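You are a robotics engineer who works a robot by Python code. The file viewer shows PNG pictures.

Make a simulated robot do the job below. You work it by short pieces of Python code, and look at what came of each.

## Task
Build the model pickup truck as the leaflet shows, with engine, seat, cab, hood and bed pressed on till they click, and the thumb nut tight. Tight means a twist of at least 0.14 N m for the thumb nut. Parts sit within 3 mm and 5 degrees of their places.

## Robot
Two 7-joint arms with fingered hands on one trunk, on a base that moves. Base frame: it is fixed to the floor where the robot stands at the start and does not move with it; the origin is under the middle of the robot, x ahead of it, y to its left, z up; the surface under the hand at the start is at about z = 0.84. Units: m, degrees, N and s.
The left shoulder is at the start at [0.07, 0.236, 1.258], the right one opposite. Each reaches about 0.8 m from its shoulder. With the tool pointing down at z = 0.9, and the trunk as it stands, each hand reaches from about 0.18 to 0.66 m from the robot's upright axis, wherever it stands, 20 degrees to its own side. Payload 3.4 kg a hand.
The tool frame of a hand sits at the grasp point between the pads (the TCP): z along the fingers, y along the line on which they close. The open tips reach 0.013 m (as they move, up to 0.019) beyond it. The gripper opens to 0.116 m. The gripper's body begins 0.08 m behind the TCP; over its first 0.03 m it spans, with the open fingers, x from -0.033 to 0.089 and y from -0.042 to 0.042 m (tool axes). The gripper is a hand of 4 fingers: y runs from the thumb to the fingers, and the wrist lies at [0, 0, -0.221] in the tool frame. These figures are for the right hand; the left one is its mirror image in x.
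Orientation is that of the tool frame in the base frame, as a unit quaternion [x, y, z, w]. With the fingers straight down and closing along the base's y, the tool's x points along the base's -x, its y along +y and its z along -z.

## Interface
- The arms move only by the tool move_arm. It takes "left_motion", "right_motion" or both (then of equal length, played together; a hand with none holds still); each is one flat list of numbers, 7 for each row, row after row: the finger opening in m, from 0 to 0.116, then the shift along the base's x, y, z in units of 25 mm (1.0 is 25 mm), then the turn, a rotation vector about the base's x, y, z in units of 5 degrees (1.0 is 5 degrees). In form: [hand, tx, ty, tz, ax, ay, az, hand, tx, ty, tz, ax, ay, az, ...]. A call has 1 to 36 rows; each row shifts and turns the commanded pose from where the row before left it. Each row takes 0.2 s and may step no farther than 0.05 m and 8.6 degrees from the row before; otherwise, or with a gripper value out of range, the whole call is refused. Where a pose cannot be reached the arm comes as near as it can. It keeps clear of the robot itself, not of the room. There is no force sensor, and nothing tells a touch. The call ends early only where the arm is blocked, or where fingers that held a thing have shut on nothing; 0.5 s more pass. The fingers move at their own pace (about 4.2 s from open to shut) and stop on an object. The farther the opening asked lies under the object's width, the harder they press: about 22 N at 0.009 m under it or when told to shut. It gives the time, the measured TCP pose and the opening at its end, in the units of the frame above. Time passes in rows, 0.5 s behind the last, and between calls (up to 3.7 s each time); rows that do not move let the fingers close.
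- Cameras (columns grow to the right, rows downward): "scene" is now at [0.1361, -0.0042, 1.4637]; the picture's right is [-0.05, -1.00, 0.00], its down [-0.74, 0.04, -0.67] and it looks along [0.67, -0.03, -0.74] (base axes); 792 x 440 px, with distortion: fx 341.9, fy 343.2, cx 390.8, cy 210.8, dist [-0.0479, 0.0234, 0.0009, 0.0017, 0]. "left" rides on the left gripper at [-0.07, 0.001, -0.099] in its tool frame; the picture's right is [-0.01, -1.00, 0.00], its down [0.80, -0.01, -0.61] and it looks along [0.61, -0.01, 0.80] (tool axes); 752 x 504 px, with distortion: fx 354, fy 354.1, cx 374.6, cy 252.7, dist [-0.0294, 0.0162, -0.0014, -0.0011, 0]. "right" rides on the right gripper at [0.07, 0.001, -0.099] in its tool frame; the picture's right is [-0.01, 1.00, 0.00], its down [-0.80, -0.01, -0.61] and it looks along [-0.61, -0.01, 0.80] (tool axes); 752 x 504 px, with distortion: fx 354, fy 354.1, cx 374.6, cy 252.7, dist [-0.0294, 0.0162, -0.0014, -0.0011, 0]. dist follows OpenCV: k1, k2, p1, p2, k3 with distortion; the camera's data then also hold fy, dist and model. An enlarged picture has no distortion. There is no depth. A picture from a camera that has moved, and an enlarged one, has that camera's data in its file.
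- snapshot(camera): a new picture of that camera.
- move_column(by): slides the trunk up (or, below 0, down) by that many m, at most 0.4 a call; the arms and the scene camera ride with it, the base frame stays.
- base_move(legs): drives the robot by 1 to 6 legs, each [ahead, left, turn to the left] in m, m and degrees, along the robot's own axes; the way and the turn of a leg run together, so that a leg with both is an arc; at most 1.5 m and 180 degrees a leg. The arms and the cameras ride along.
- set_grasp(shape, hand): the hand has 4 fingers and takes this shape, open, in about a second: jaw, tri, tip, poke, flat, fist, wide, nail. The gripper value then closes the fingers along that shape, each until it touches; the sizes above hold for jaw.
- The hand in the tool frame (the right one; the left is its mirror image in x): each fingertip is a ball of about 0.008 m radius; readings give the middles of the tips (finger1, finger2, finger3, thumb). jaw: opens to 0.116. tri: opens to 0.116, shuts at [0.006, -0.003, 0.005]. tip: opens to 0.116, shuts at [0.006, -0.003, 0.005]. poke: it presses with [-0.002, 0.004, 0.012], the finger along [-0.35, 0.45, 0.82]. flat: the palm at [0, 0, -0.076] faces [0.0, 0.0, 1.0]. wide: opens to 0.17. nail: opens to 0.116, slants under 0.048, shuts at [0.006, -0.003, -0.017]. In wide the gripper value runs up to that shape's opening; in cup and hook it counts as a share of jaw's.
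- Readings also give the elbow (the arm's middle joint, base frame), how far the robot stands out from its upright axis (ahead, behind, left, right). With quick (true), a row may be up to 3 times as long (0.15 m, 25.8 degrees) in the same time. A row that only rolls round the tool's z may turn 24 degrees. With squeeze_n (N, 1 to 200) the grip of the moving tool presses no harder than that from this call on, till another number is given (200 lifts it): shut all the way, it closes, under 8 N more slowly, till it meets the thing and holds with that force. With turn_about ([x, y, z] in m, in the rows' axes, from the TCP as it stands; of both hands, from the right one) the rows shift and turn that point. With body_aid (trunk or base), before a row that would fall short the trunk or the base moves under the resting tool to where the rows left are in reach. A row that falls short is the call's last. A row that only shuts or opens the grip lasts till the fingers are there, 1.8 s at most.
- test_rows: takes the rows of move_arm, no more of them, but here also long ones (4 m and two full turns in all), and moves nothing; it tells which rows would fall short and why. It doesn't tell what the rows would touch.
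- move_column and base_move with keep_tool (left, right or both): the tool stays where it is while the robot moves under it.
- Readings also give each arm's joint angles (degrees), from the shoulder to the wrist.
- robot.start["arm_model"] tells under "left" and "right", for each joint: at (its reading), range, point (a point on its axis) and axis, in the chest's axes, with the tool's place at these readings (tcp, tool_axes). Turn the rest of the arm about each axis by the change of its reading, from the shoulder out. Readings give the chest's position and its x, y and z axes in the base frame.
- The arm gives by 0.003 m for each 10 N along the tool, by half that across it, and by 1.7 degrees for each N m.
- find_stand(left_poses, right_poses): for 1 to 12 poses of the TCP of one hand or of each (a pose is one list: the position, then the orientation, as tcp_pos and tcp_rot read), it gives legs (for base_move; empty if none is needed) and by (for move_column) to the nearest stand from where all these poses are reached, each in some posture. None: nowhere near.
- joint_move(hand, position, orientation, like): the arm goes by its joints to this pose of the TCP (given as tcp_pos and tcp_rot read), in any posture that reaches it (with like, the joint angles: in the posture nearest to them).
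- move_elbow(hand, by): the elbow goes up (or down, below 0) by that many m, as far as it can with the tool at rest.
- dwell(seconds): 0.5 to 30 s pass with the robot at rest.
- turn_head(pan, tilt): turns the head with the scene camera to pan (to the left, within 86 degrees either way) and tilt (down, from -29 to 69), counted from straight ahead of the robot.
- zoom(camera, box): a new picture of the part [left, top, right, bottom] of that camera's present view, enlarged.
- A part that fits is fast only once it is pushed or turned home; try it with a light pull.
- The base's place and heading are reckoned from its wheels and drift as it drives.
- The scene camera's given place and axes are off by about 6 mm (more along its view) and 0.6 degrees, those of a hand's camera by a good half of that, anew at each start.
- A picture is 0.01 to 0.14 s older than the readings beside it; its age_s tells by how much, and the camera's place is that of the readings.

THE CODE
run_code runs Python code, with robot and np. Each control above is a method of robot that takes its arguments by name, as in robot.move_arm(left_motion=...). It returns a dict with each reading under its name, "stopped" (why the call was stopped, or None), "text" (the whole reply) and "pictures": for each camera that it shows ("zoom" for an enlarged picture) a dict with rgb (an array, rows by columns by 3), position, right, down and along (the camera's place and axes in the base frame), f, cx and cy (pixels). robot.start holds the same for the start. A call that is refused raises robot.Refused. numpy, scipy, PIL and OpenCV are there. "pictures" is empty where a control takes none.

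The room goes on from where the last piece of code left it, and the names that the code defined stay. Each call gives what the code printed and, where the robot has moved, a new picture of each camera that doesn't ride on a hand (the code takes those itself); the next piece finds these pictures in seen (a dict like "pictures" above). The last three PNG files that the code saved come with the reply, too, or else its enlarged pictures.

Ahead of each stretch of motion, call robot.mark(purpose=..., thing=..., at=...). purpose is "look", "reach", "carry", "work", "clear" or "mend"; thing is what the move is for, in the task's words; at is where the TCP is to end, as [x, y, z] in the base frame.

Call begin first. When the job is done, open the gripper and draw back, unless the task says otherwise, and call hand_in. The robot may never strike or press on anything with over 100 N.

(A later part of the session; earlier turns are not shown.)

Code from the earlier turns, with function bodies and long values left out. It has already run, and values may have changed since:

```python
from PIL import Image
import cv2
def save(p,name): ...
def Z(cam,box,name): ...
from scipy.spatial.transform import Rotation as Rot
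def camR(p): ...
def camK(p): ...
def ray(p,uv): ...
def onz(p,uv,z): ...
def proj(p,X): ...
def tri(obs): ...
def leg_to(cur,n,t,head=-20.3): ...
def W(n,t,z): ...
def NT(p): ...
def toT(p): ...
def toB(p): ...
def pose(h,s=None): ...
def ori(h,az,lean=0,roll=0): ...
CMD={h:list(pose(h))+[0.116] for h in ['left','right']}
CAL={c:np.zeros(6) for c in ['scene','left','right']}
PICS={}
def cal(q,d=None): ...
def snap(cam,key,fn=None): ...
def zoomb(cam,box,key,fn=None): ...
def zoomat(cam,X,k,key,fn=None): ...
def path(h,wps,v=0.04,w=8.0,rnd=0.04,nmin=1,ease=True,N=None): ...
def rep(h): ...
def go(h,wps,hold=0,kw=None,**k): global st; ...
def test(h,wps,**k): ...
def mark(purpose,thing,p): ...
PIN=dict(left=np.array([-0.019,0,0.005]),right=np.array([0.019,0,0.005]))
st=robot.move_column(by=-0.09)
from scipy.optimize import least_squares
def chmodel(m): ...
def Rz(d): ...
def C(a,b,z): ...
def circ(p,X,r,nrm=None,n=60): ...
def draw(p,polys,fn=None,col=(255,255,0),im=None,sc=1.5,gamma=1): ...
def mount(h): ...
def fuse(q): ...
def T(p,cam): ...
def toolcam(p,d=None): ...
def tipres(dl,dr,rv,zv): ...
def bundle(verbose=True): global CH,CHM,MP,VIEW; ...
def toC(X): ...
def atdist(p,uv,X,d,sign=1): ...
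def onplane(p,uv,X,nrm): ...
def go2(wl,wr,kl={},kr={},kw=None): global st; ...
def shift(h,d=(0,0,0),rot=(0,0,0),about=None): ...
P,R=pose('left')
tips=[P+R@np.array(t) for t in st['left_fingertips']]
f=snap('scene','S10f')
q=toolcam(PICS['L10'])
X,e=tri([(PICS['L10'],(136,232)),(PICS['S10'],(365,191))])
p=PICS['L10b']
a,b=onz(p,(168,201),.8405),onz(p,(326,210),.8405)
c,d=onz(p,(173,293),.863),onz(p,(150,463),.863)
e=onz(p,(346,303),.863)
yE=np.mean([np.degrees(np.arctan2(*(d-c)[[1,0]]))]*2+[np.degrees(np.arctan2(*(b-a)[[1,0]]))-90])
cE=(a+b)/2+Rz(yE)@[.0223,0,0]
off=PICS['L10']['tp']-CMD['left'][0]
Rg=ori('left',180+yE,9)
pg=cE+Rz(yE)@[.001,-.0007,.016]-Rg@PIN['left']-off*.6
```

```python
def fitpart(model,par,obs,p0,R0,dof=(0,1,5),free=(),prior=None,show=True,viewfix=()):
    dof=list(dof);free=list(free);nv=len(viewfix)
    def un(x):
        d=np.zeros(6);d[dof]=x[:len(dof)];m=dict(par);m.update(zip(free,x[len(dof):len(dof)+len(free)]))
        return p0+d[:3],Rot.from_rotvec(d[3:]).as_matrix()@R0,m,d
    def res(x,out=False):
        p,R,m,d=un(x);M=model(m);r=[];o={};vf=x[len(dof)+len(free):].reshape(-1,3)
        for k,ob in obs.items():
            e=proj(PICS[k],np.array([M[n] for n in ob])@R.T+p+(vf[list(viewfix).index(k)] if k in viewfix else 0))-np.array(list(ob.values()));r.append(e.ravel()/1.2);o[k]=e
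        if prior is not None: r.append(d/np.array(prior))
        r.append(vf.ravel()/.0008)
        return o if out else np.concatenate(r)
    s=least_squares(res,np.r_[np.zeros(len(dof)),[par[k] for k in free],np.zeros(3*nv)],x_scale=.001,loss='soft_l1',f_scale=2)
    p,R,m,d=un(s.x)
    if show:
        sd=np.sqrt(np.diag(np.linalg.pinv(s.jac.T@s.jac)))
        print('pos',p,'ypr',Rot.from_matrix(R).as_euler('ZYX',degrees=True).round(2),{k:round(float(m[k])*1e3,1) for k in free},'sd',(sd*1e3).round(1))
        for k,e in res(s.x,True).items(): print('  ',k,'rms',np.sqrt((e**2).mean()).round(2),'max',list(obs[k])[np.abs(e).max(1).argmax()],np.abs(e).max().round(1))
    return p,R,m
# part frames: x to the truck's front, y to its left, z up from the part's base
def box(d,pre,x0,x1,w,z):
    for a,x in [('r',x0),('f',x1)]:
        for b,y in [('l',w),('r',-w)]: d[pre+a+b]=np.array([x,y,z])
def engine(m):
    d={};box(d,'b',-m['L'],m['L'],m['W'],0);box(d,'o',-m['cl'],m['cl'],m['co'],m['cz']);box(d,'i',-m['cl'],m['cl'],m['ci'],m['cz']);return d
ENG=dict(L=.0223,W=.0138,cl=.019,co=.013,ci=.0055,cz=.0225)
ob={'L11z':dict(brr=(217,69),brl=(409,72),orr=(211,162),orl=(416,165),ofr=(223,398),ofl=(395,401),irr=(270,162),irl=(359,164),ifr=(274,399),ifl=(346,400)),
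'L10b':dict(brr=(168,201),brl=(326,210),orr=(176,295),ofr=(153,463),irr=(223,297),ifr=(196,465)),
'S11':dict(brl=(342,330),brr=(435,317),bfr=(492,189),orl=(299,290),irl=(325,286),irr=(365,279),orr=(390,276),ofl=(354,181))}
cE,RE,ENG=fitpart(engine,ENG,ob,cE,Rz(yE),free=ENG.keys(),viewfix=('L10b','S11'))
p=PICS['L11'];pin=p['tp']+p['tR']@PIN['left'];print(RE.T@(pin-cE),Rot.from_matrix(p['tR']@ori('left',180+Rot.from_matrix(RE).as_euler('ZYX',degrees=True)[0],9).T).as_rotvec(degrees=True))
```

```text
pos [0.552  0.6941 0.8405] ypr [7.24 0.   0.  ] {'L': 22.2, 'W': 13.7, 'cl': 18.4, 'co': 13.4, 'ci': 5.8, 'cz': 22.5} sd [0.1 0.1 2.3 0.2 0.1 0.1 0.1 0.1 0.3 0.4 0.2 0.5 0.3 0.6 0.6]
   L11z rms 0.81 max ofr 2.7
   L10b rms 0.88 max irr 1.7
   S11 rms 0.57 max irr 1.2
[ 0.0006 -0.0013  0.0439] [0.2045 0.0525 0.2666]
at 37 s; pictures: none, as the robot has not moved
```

```python
pg=CMD['left'][0]+[-.0004,0,-.0278]
go('left',[(pg,None,None)],v=.012)
go('left',[(None,None,0.018)],hold=2)
print(st['left_fingertips'])
snap('left','L12','z1.png');zoomb('left',[230,90,520,284],'L12z','z2.png');zoomat('scene',cE+[0,0,.03],5,'S12','z3.png')
```

```text
t=37.8 left pos [0.5671 0.6949 0.864 ] err mm [-1.7  1.3  1.9] rot err [0.28 0.18 0.17] grip 0.0354 stopped None
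t=39.6 left pos [0.5671 0.6953 0.8638] err mm [-1.7  1.7  1.7] rot err [0.19 0.05 0.16] grip 0.0192 stopped None
[[-0.0186, 0.0207, 0.0051], [0.0195, 0.0067, 0.0011], [0.0196, -0.0086, 0.0014], [-0.0183, -0.0181, 0.0042]]
at 40 s; pictures: scene, z1.png, z2.png, z3.png
```

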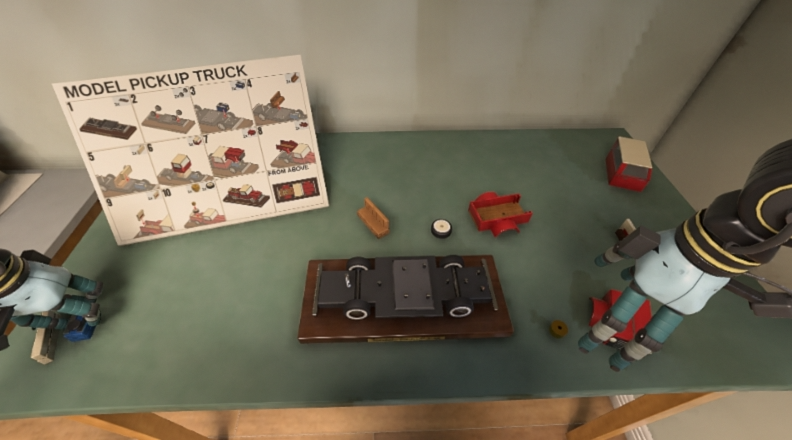

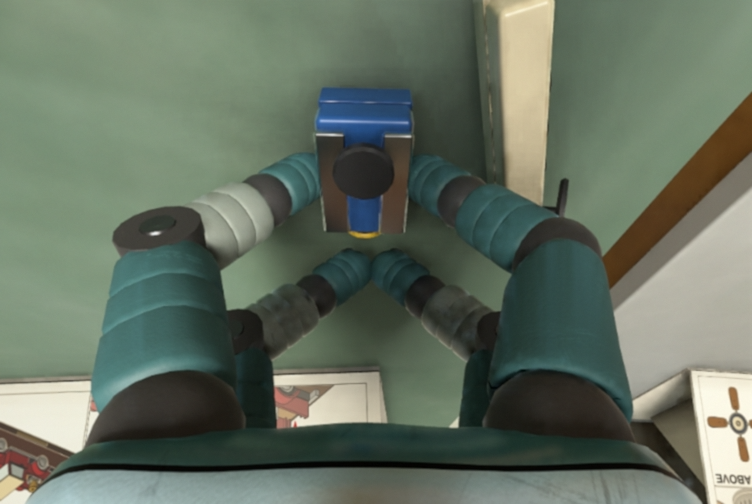

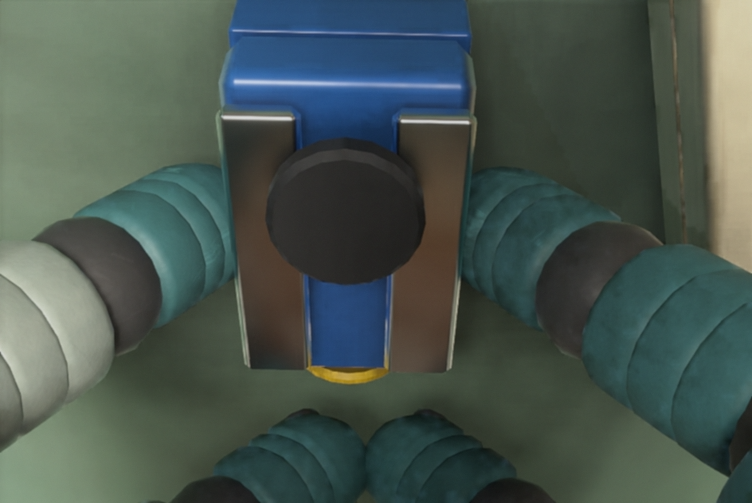

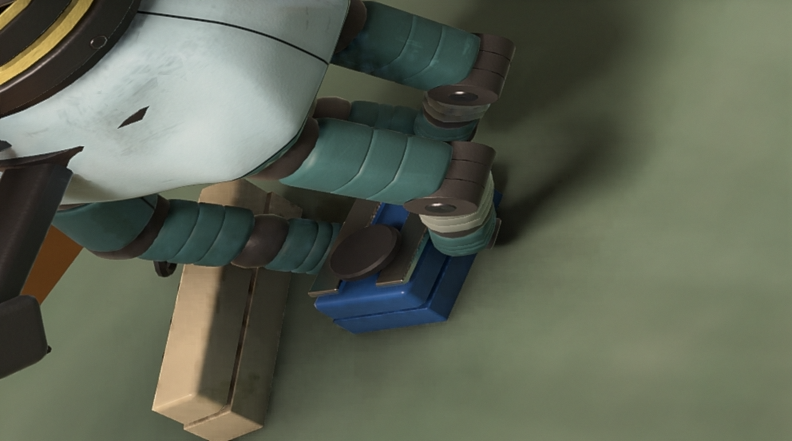

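```python
zoomb('scene',[20,55,362,245],'leafall','z1.png')
TILES=[]
for y in [70,122,174]:
    for x in [60,130,200]:
        TILES.append(zoomb('scene',[x,y,x+126,y+70],f'tile{x}_{y}'))
Image.fromarray(cv2.resize(PICS['leafall']['rgb'],None,fx=2,fy=2,interpolation=cv2.INTER_CUBIC)).save('z1.png')
```

```text
at 40 s; pictures: z1.png
```

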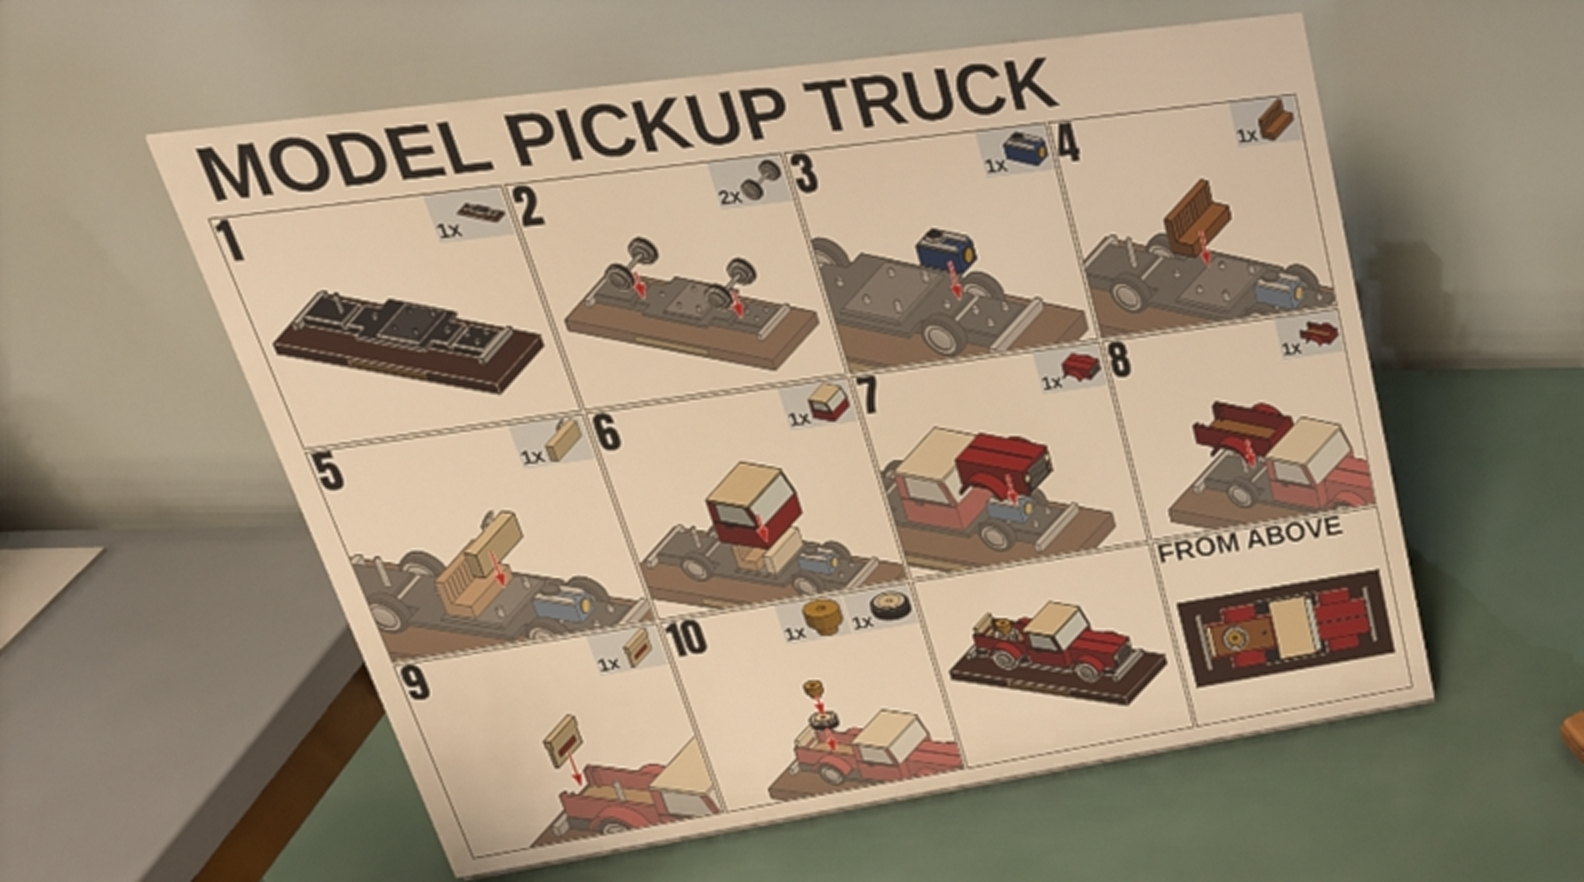

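```python
p=PICS['leafall'];cs=(np.array([(209,219),(1296,94),(1413,688),(473,858)],float)+.5)/2-.5
nc=(cs-[p['cx'],p['cy']])/p['f']
Hh=cv2.getPerspectiveTransform(np.float32([[0,0],[1,0],[1,1],[0,1]]),np.float32(nc))
asp=np.linalg.norm(Hh[:,0])/np.linalg.norm(Hh[:,1]);print(asp,Hh[:,0]@Hh[:,1]/np.linalg.norm(Hh[:,0])/np.linalg.norm(Hh[:,1]))
full=snap('scene','Sfull')
PAN={}
for i in [3,4,5,6,7,8,9,10,11,12]:
    c,r=(i-1)%4,(i-1)//4;Wp=1000;Hp=int(round(Wp*4/asp/3))
    v=Hh@[(c+.5)/4,(r+.55)/3,1];q=zoomat('scene',full['position']+camR(full)@v,6.5,'tmp')
    M=camK(q)@Hh@np.array([[1/4/Wp,0,c/4],[0,1/3/Hp,r/3],[0,0,1]])
    PAN[i]=cv2.warpPerspective(q['rgb'],M,(Wp,Hp),flags=cv2.WARP_INVERSE_MAP|cv2.INTER_CUBIC)
for j,i in enumerate([4,5,6]): Image.fromarray(np.clip(PAN[i]*1.3,0,255).astype(np.uint8)).save(f'z{j+1}.png')
```

```text
1.5338153545383804 -0.0002274357582717797
at 40 s; pictures: z1.png, z2.png, z3.png
```

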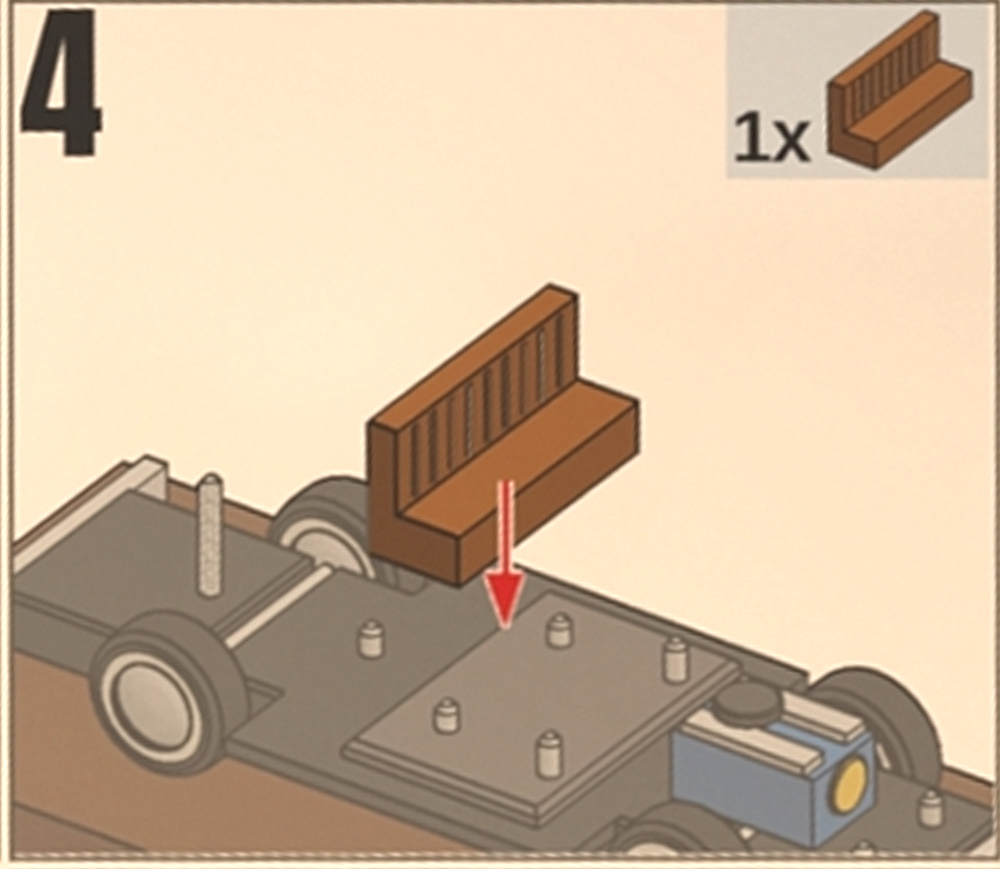

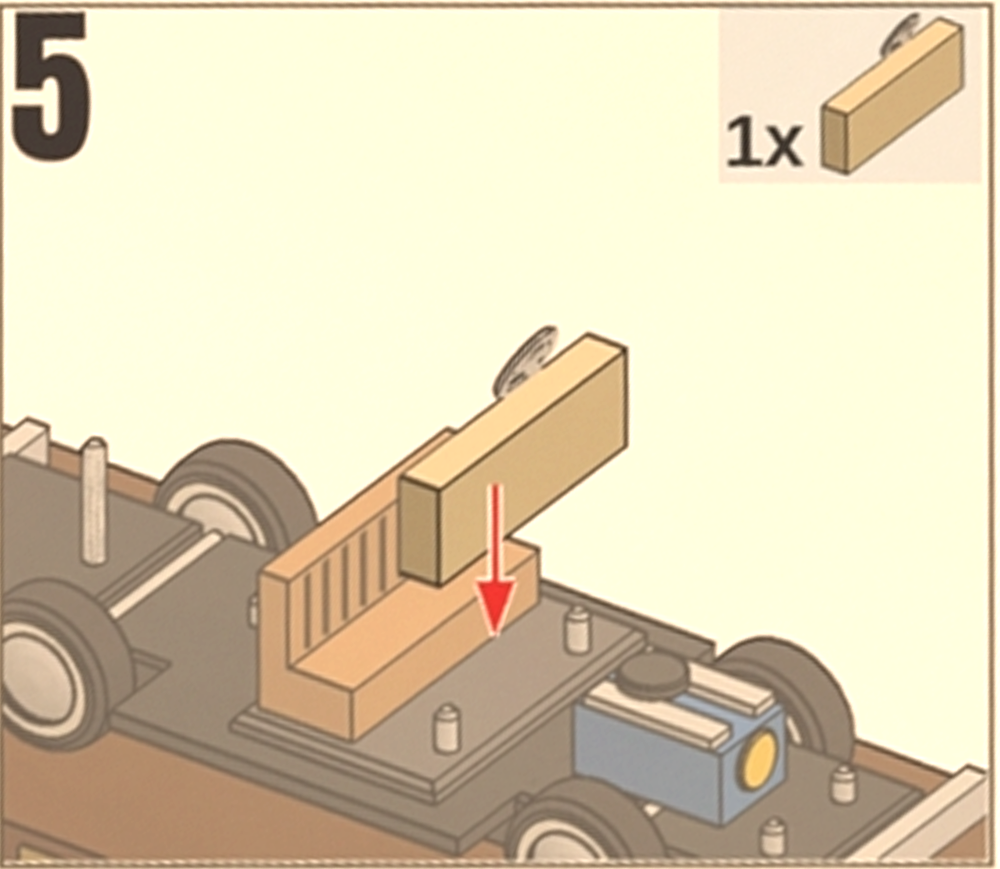

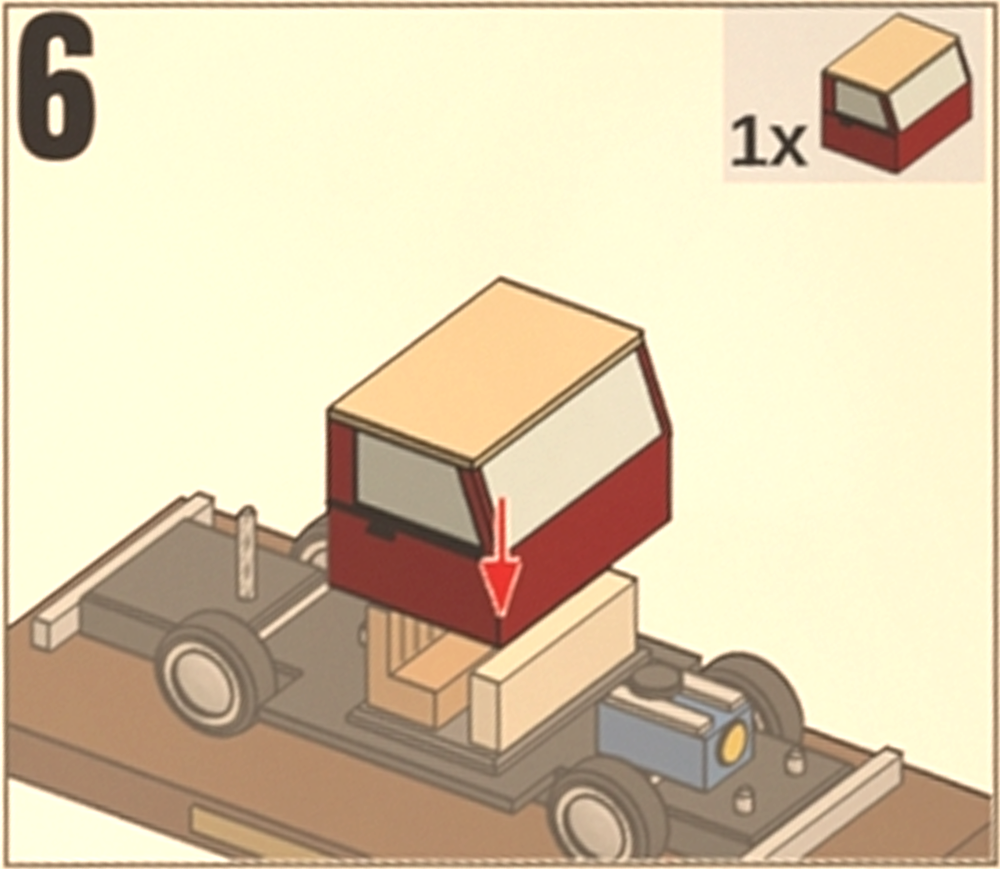

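```python
ZD=.8875;ZF=.8928
Rp=ori('left',90+CH[2],9);pp=C(0.001,-0.1252,ZD+.015)-Rp@PIN['left']
mark('carry','engine',pp)
go('left',[(pg+[0,-0.003,0.09],None,None),(pp+[0,0,0.055],Rp,None),(pp+[0,0,0.017],None,None)],v=0.042,rnd=0.03)
zoomb('left',[215,20,535,235],'L13','z1.png');zoomat('scene',C(0,-.125,.9),5,'S13','z2.png');zoomat('right',C(0,-.125,.9),3.5,'R13','z3.png')
```

```text
t=45.0 left pos [0.5874 0.0647 0.9301] err mm [-1.4  3.2  2.7] rot err [ 0.07  0.2  -0.03] grip 0.0192 stopped None
at 45 s; pictures: scene, z1.png, z2.png, z3.png
```

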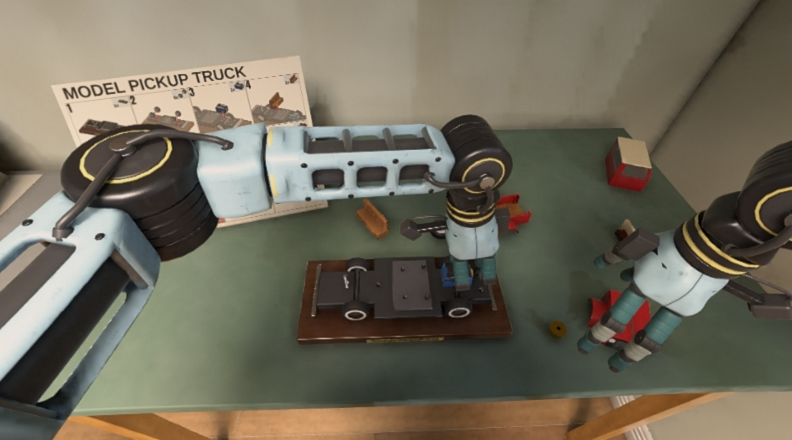

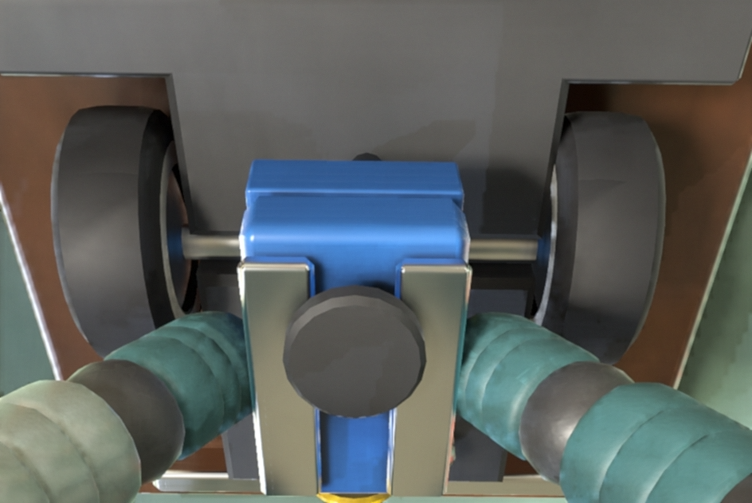

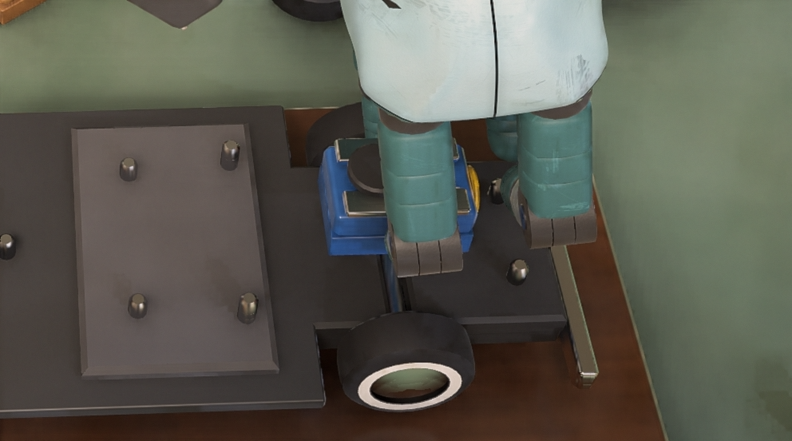

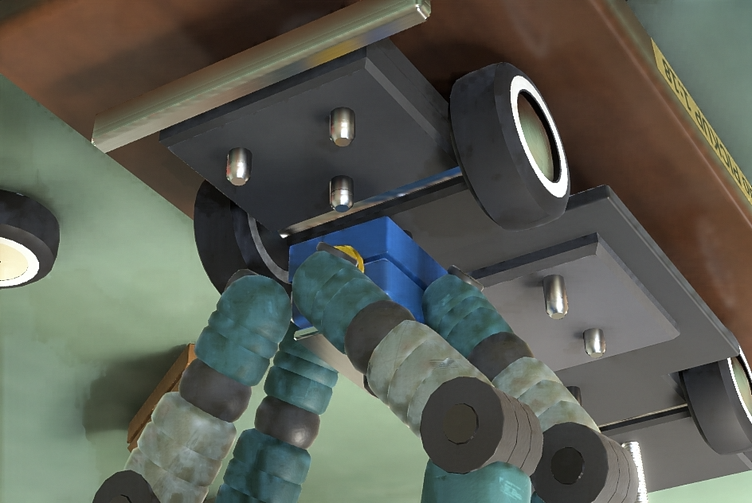

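```python
EXTRA=dict(icNR=(-.0285,-.0966,ZD),icFR=(.0285,-.0966,ZD),icNL=(-.0285,.0063,ZD),icFL=(.0285,.0063,ZD),engRb=(0,-.1072,ZD))
def cpt(n): return C(*(CHM[n] if n in CHM else EXTRA[n]))
def reg(k,ob,sr=.002,sp=.001):
    p=PICS[k];X=np.array([cpt(n) for n in ob]);U=np.array(list(ob.values()),float)
    f=lambda x:np.r_[(proj(cal(p,CAL[p['cam']]+x),X)-U).ravel()/1.2,x/np.array([sr]*3+[sp]*3)]
    s=least_squares(f,np.zeros(6),x_scale=.001,loss='soft_l1',f_scale=2);PICS[k]=cal(p,CAL[p['cam']]+s.x)
    VIEW[(p['cam'],p['time'])]=s.x
    for kk,q in PICS.items():
        if (q['cam'],q['time'])==(p['cam'],p['time']): PICS[kk]=cal(q,CAL[p['cam']]+s.x)
    e=s.fun[:-6].reshape(-1,2)*1.2;print(k,'reg',(s.x*1e3).round(1),'rms',np.sqrt((e**2).mean()).round(2),list(ob)[np.abs(e).max(1).argmax()],np.abs(e).max().round(1))
def target(b,z): return C(0,b,z),Rz(CH[2]-90)
def offs(p,R,tg):
    d=tg[0]-p;r=Rot.from_matrix(tg[1]@R.T).as_rotvec(degrees=True);print('to go mm',(d*1e3).round(2),'deg',r.round(2));return d,r
reg('L13',dict(icNR=(171,73),icFR=(564,79),plFR=(741,80),engRb=(367,154)))
reg('S13',dict(seatF=(128,162),seatN=(137,299),dashF=(232,146),dashN=(250,298),hoodN=(521,264),flFL=(78,131),flNL=(88,368),flNR=(271,363),plNR=(324,400)))
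reg('R13',dict(hoodN=(343,143),hoodF=(237,181),engF=(341,208),dashN=(559,315),seatN=(597,352),flNR=(596,246),flNL=(672,338),plNR=(608,193)))
ob={'L13':dict(brr=(253,160),brl=(457,163),orr=(246,267),orl=(466,268),ofr=(264,492),ofl=(445,494),irr=(309,267),irl=(403,268),ifr=(316,493),ifl=(393,494)),
'S13':dict(brr=(329,254),bfr=(474,251),orr=(347,212),irr=(345,193),orl=(337,141),irl=(339,159)),
'R13':dict(bfr=(387,216),bfl=(290,246))}
tg=target(-.1252,ZD)
pE,RE,_=fitpart(engine,ENG,ob,tg[0]+[0,0,.02],tg[1],dof=range(6));d,r=offs(pE,RE,tg)
```

```text
L13 reg [-0.2  0.3 -0.3  0.2 -0.1  1.6] rms 0.82 engRb 1.9
S13 reg [ 0.5  0.1  0.8  0.  -0.2 -0.1] rms 0.73 flNR 1.7
R13 reg [-0.9  1.   1.9  0.  -0.1 -0.1] rms 1.82 flNR 5.5
pos [0.5861 0.0813 0.9057] ypr [-90.9   -0.61  -1.65] {} sd [0.1 0.2 0.2 5.7 5.6 3.2]
   L13 rms 2.09 max ofr 4.5
   S13 rms 2.03 max bfr 4.5
   R13 rms 1.72 max bfl 2.5
to go mm [  1.75  -1.75 -18.25] deg [ 0.59 -1.65  0.8 ]
at 45 s; pictures: none, as the robot has not moved
```

```python
pE2,RE2,ENG2=fitpart(engine,ENG,ob,pE,RE,dof=range(6),free=ENG.keys());d2,r2=offs(pE2,RE2,tg)
d=(d+d2)/2;r=(r+r2)/2
P,R=shift('left',d+[0,0,.0105],r,pE)
go('left',[(P,R,None)],v=.005)
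zoomb('left',[215,20,535,235],'L14','z1.png');zoomat('scene',C(0,-.125,.9),5,'S14','z2.png');zoomat('right',C(0,-.125,.9),3.5,'R14','z3.png')
```

```text
pos [0.5861 0.0811 0.9061] ypr [-90.99  -2.05  -1.7 ] {'L': 22.1, 'W': 13.7, 'cl': 17.8, 'co': 13.2, 'ci': 5.7, 'cz': 22.2} sd [ 0.1  0.2  0.4 16.5  5.6  3.2  0.2  0.1  0.3  0.1  0.1  0.7]
   L13 rms 0.98 max ofl 2.2
   S13 rms 2.1 max irl 4.1
   R13 rms 0.72 max bfr 1.2
to go mm [  1.8   -1.6  -18.63] deg [ 2.03 -1.72  0.91]
t=46.4 left pos [0.5888 0.0615 0.9199] err mm [-1.4  2.1  0.8] rot err [-0.04  0.29  0.17] grip 0.0194 stopped None
at 46 s; pictures: scene, z1.png, z2.png, z3.png
```

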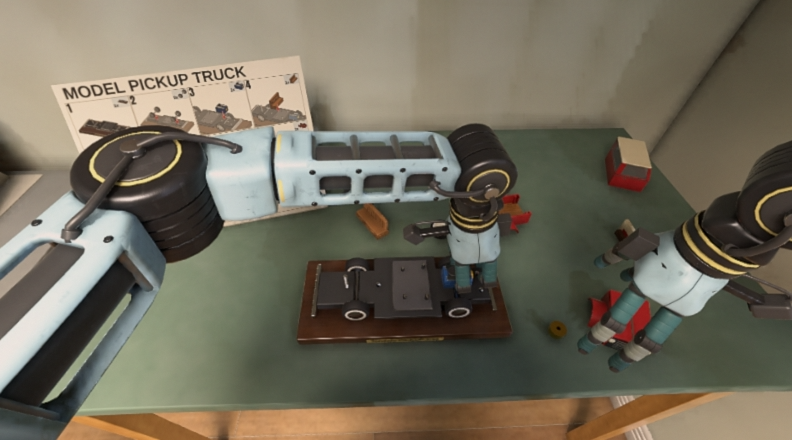

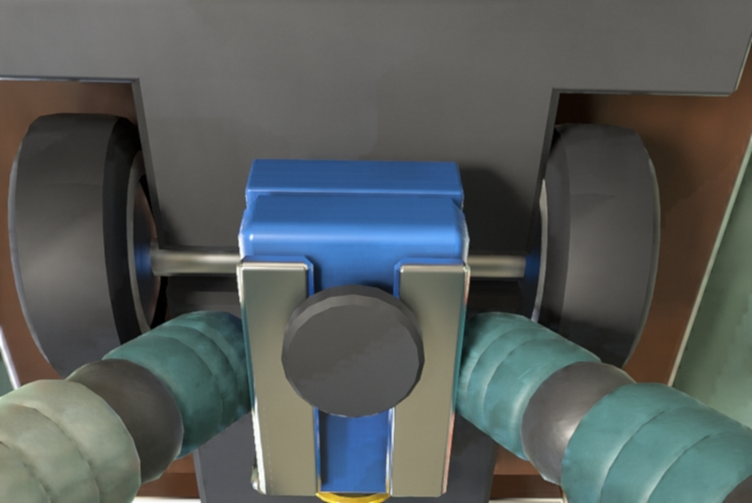

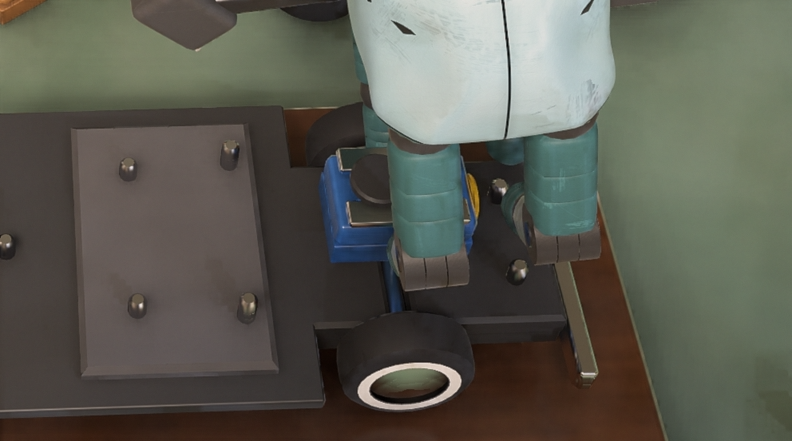

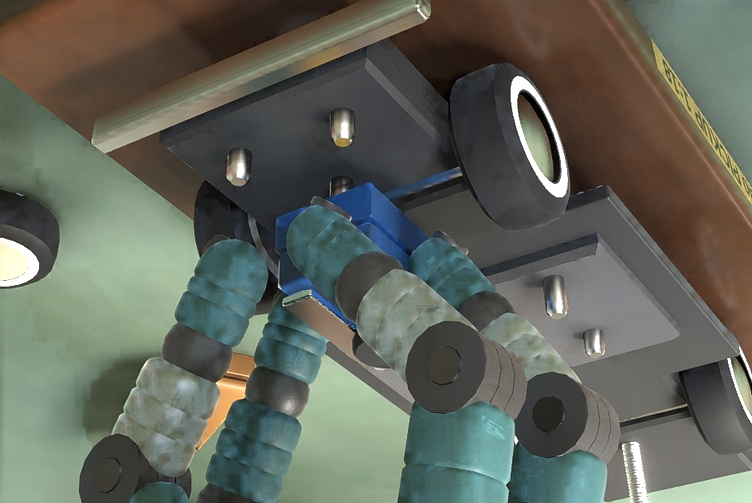

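```python
reg('L14',dict(icNR=(136,78),icFR=(554,89),plFR=(735,92)))
SREG=dict(seatF=(128,162),seatN=(137,299),dashF=(232,146),dashN=(250,298),hoodN=(520,264),hoodF=(501,184),flFL=(78,131),flNL=(88,368),flNR=(271,363),plNR=(324,400))
reg('S14',SREG)
RREG=dict(hoodN=(343,143),hoodF=(237,181),dashN=(559,315),seatN=(597,352),flNL=(672,338),plNR=(608,193))
reg('R14',RREG)
ob={'L14':dict(brr=(253,159),brl=(457,162),orr=(245,267),orl=(464,268),ofr=(263,492),ofl=(443,494),irr=(307,267),irl=(402,268),ifr=(315,493),ifl=(392,494)),
'S14':dict(brr=(331,263),bfr=(475,258),orr=(351,224),irr=(348,204),orl=(339,151),irl=(342,169)),
'R14':dict(bfr=(369,181),bfl=(276,218))}
ENG=ENG2
pE,RE,_=fitpart(engine,ENG,ob,tg[0]+[0,0,.01],tg[1],dof=range(6));d,r=offs(pE,RE,tg)
for k in ['L13','L14']: print(PICS[k]['tp'],PICS[k]['cmd']['left'][0],PICS[k]['st']['left_fingertips'])
```

```text
L14 reg [-0.2  0.9 -0.8  0.3  0.   0.9] rms 0.76 icFR 1.3
S14 reg [ 0.4  0.2  0.9 -0.1 -0.2 -0.4] rms 0.72 flNR 1.7
R14 reg [-1.1  0.9  1.2 -0.1  0.  -0.3] rms 1.33 plNR 2.7
pos [0.5891 0.0792 0.8973] ypr [-89.79  -0.93   0.53] {} sd [0.1 0.1 0.1 4.6 4.8 2.8]
   L14 rms 0.88 max ofr 1.8
   S14 rms 2.08 max bfr 6.0
   R14 rms 1.12 max bfr 2.2
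to go mm [-1.25  0.27 -9.76] deg [ 0.93  0.53 -0.32]
[0.5875 0.0637 0.9292] [0.5888 0.0615 0.9274] [[-0.0187, 0.021, 0.0041], [0.0191, 0.0086, 0.0018], [0.0191, -0.0099, 0.0026], [-0.0189, -0.018, 0.0051]]
[0.5901 0.0612 0.9198] [0.5903 0.0594 0.9191] [[-0.0192, 0.0214, 0.0054], [0.0193, 0.0122, 0.0023], [0.0191, -0.0149, 0.0031], [-0.0182, -0.0186, 0.0051]]
at 46 s; pictures: none, as the robot has not moved
```

```python
P,R=shift('left',[-.001,.0002,-.0008],[.4,.2,-.2],pE)
go('left',[(P,R,None),(P+[0,0,-.0065],None,None)],v=.002,rnd=.001,ease=False)
zoomb('left',[215,20,535,235],'L15','z1.png');zoomat('scene',C(0,-.125,.9),5,'S15','z2.png');zoomat('right',C(0,-.125,.9),3.5,'R15','z3.png')
print(st['left_fingertips'])
```

```text
t=47.8 left pos [0.5885 0.0604 0.9131] err mm [-0.8  1.   1.5] rot err [ 0.07 -0.01 -0.03] grip 0.02 stopped None
[[-0.0196, 0.0205, 0.0037], [0.0189, 0.0064, 0.0008], [0.0186, -0.0076, 0.0011], [-0.0182, -0.0175, 0.0048]]
at 48 s; pictures: scene, z1.png, z2.png, z3.png
```

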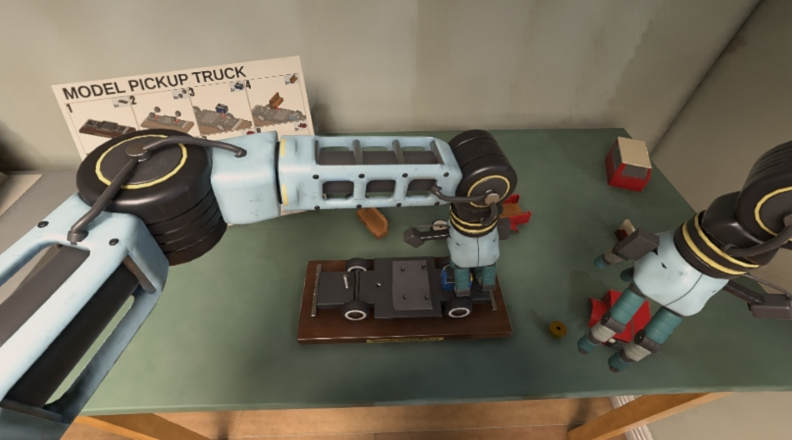

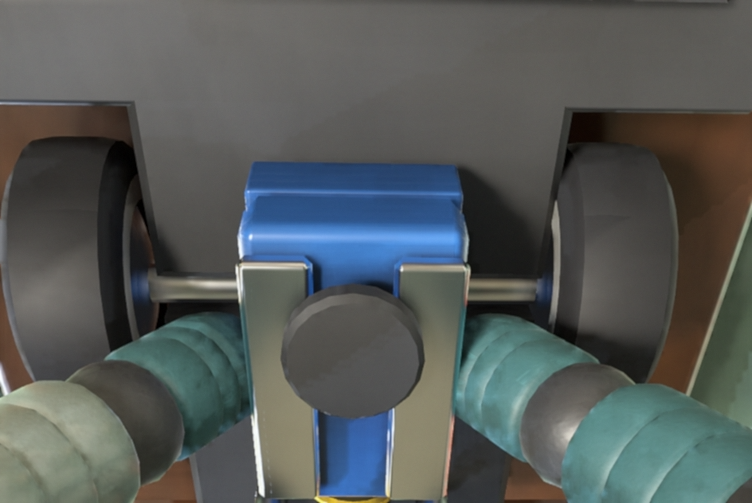

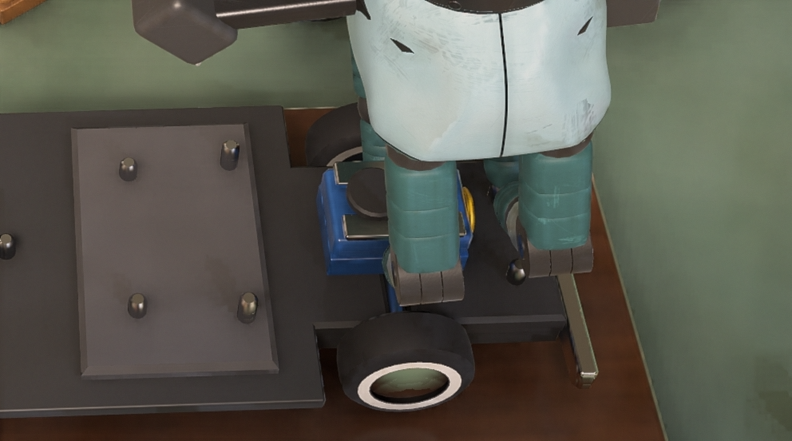

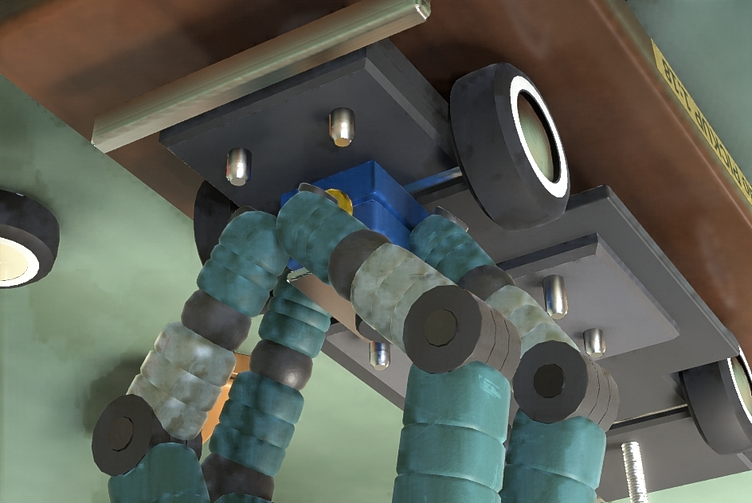

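```python
def gap(k,uv,X):
    a=proj(PICS[k],X)[0];b=proj(PICS[k],X+[0,0,.001])[0]-a;e=np.array(uv)-a
    print(k,'height mm',round(e@b/(b@b),2),'side px',round((e[0]*b[1]-e[1]*b[0])/np.linalg.norm(b),1),'seated at',a.round(1),'px/mm',b.round(2))
reg('R15',RREG);Xc=tg[0]+tg[1]@engine(ENG)['bfr'];gap('R15',(372,160),Xc)
mark('work','engine',CMD['left'][0]+[0,0,-.003])
go('left',[(CMD['left'][0]+[0,0,-.008],None,None)],v=.002,ease=False)
zoomb('left',[215,20,535,235],'L16','z1.png');zoomat('scene',C(0,-.125,.9),5,'S16','z2.png');zoomat('right',C(0,-.125,.9),3.5,'R16','z3.png')
print(st['left_fingertips'])
```

```text
R15 reg [-0.8  0.8  1.1 -0.1 -0.1 -0.3] rms 1.33 plNR 2.8
R15 height mm 3.43 side px -1.8 seated at [373.5 148.7] px/mm [0.07 3.28]
t=49.3 left pos [0.5897 0.0621 0.9086] err mm [0.4 2.7 5. ] rot err [ 0.23  0.01 -0.19] grip 0.0204 stopped None
[[-0.0196, 0.0205, 0.0037], [0.0182, 0.0088, 0.0023], [0.0187, -0.0096, 0.0017], [-0.0177, -0.0177, 0.005]]
at 49 s; pictures: scene, z1.png, z2.png, z3.png
```

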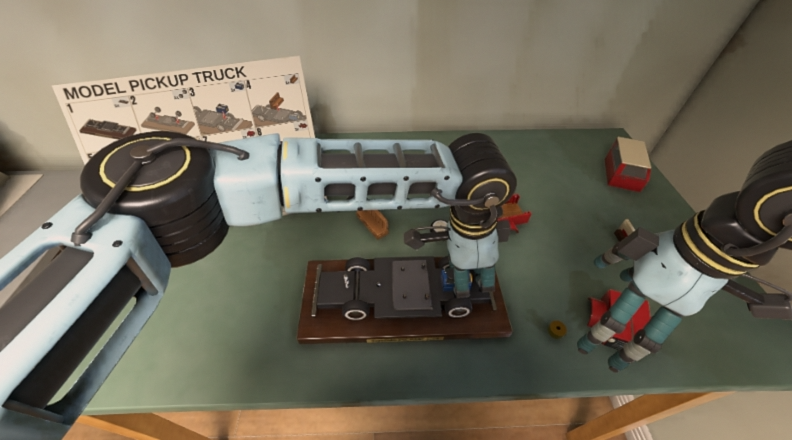

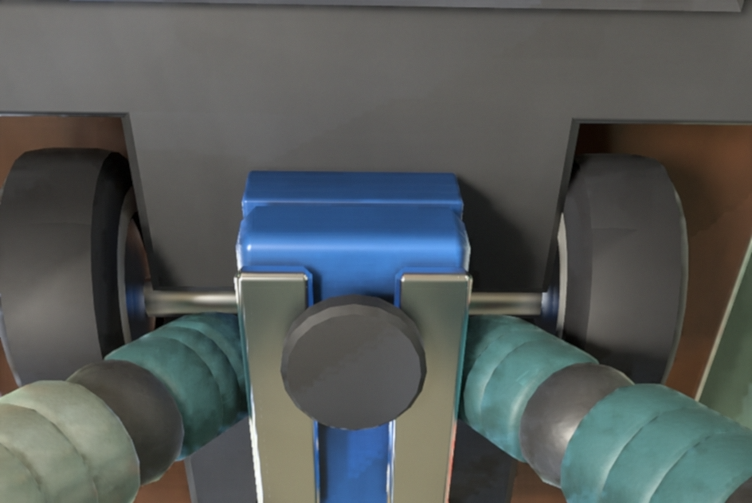

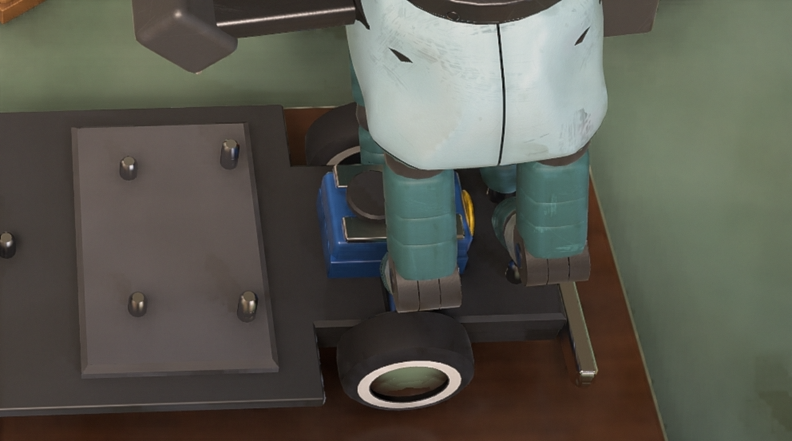

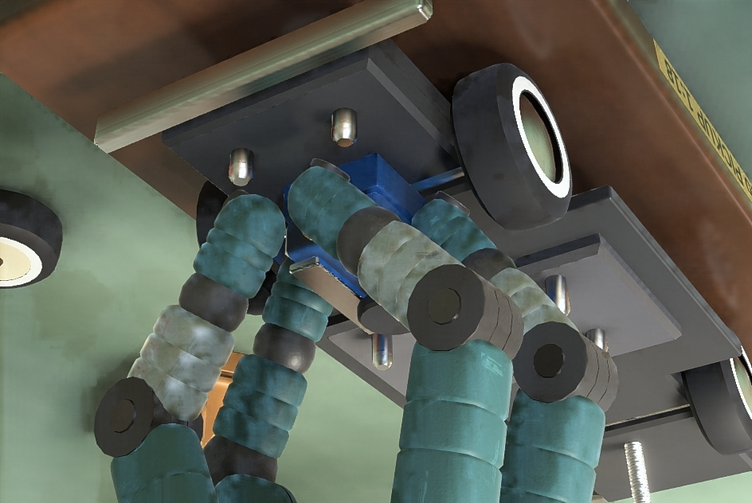

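```python
def pair(keys,fn,gamma=.7,crop=None):
    ims=[PICS[k]['rgb'] for k in keys]
    if crop: ims=[i[crop[1]:crop[3],crop[0]:crop[2]] for i in ims]
    Image.fromarray((255*(np.hstack(ims)/255.)**gamma).astype(np.uint8)).save(fn)
bx=proj(snap('right','tmp'),Xc)[0];bxR=[round(bx[0])-40,round(bx[1])-27,round(bx[0])+40,round(bx[1])+27]
zoomb('right',bxR,'a');zoomb('left',[255,45,475,192],'la')
go('left',[(CMD['left'][0]+[0,0,-.004],None,None)],v=.002,ease=False)
zoomb('right',bxR,'b');zoomb('left',[255,45,475,192],'lb');pair(['a','b'],'z1.png');pair(['la','lb'],'z2.png')
```

```text
t=50.5 left pos [0.5872 0.0621 0.9063] err mm [-2.   2.6  6.7] rot err [ 0.42 -0.12 -0.09] grip 0.0203 stopped None
at 51 s; pictures: scene, z1.png, z2.png
```

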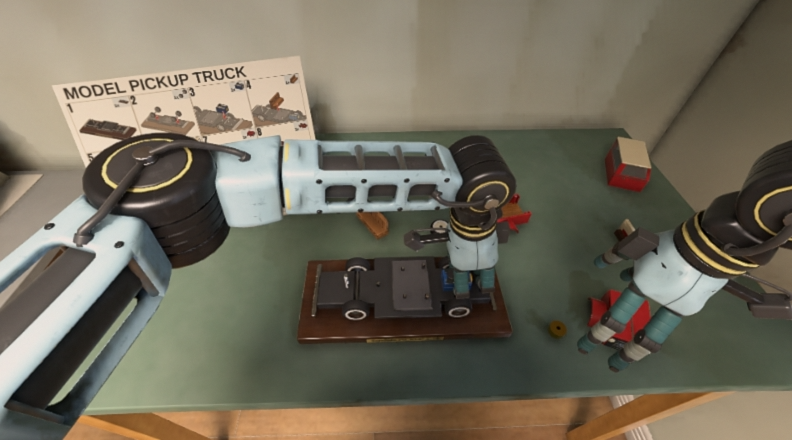

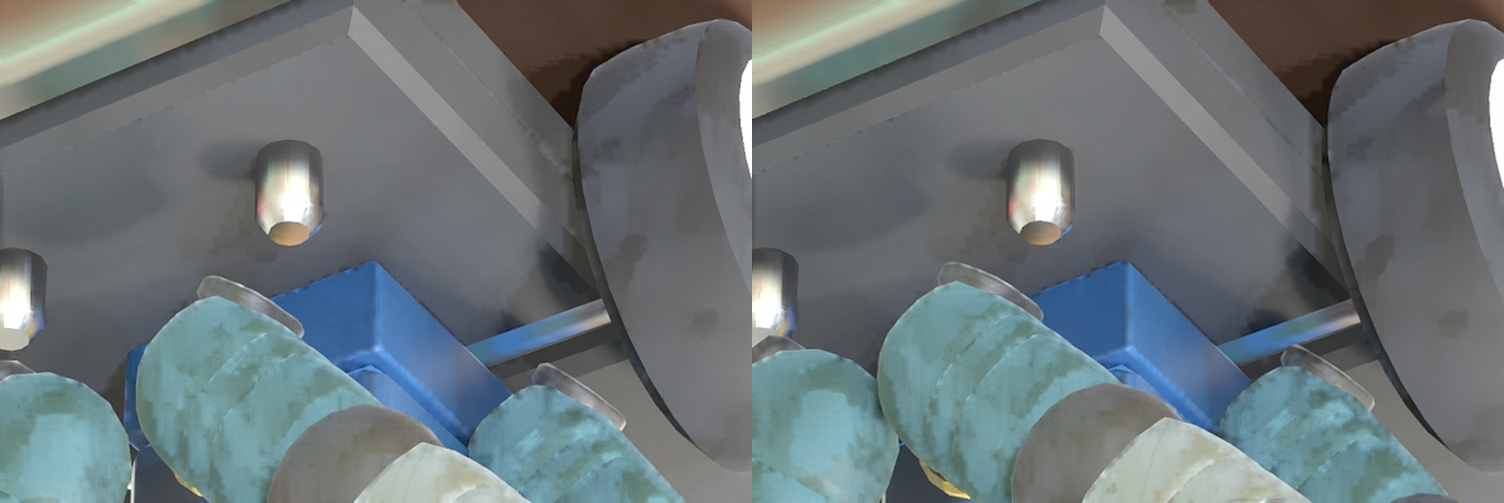

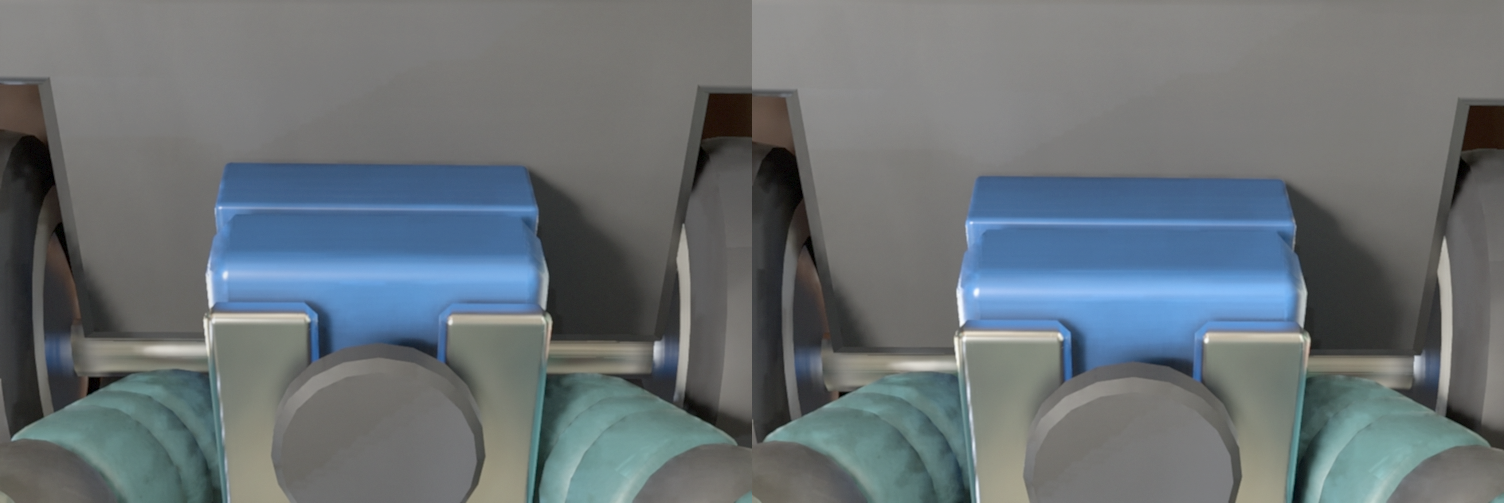

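```python
go('left',[(CMD['left'][0]+[0,0,.0055],None,None),(CMD['left'][0]+[0,0,.010],None,None)],v=.002,ease=False,kw=dict(squeeze_n=3))
print(st['left_fingertips'])
zoomb('right',bxR,'c');zoomb('left',[255,45,475,192],'lc');pair(['b','c'],'z1.png');pair(['lb','lc'],'z2.png')
```

```text
t=54.0 left pos [0.5875 0.0608 0.9102] err mm [-1.8  1.3  0.6] rot err [-0.02  0.04 -0.2 ] grip 0.0203 stopped None
[[-0.0186, 0.0214, 0.0051], [0.0185, 0.0128, 0.0029], [0.0193, -0.0154, 0.0032], [-0.0189, -0.0192, 0.0052]]
at 54 s; pictures: scene, z1.png, z2.png
```

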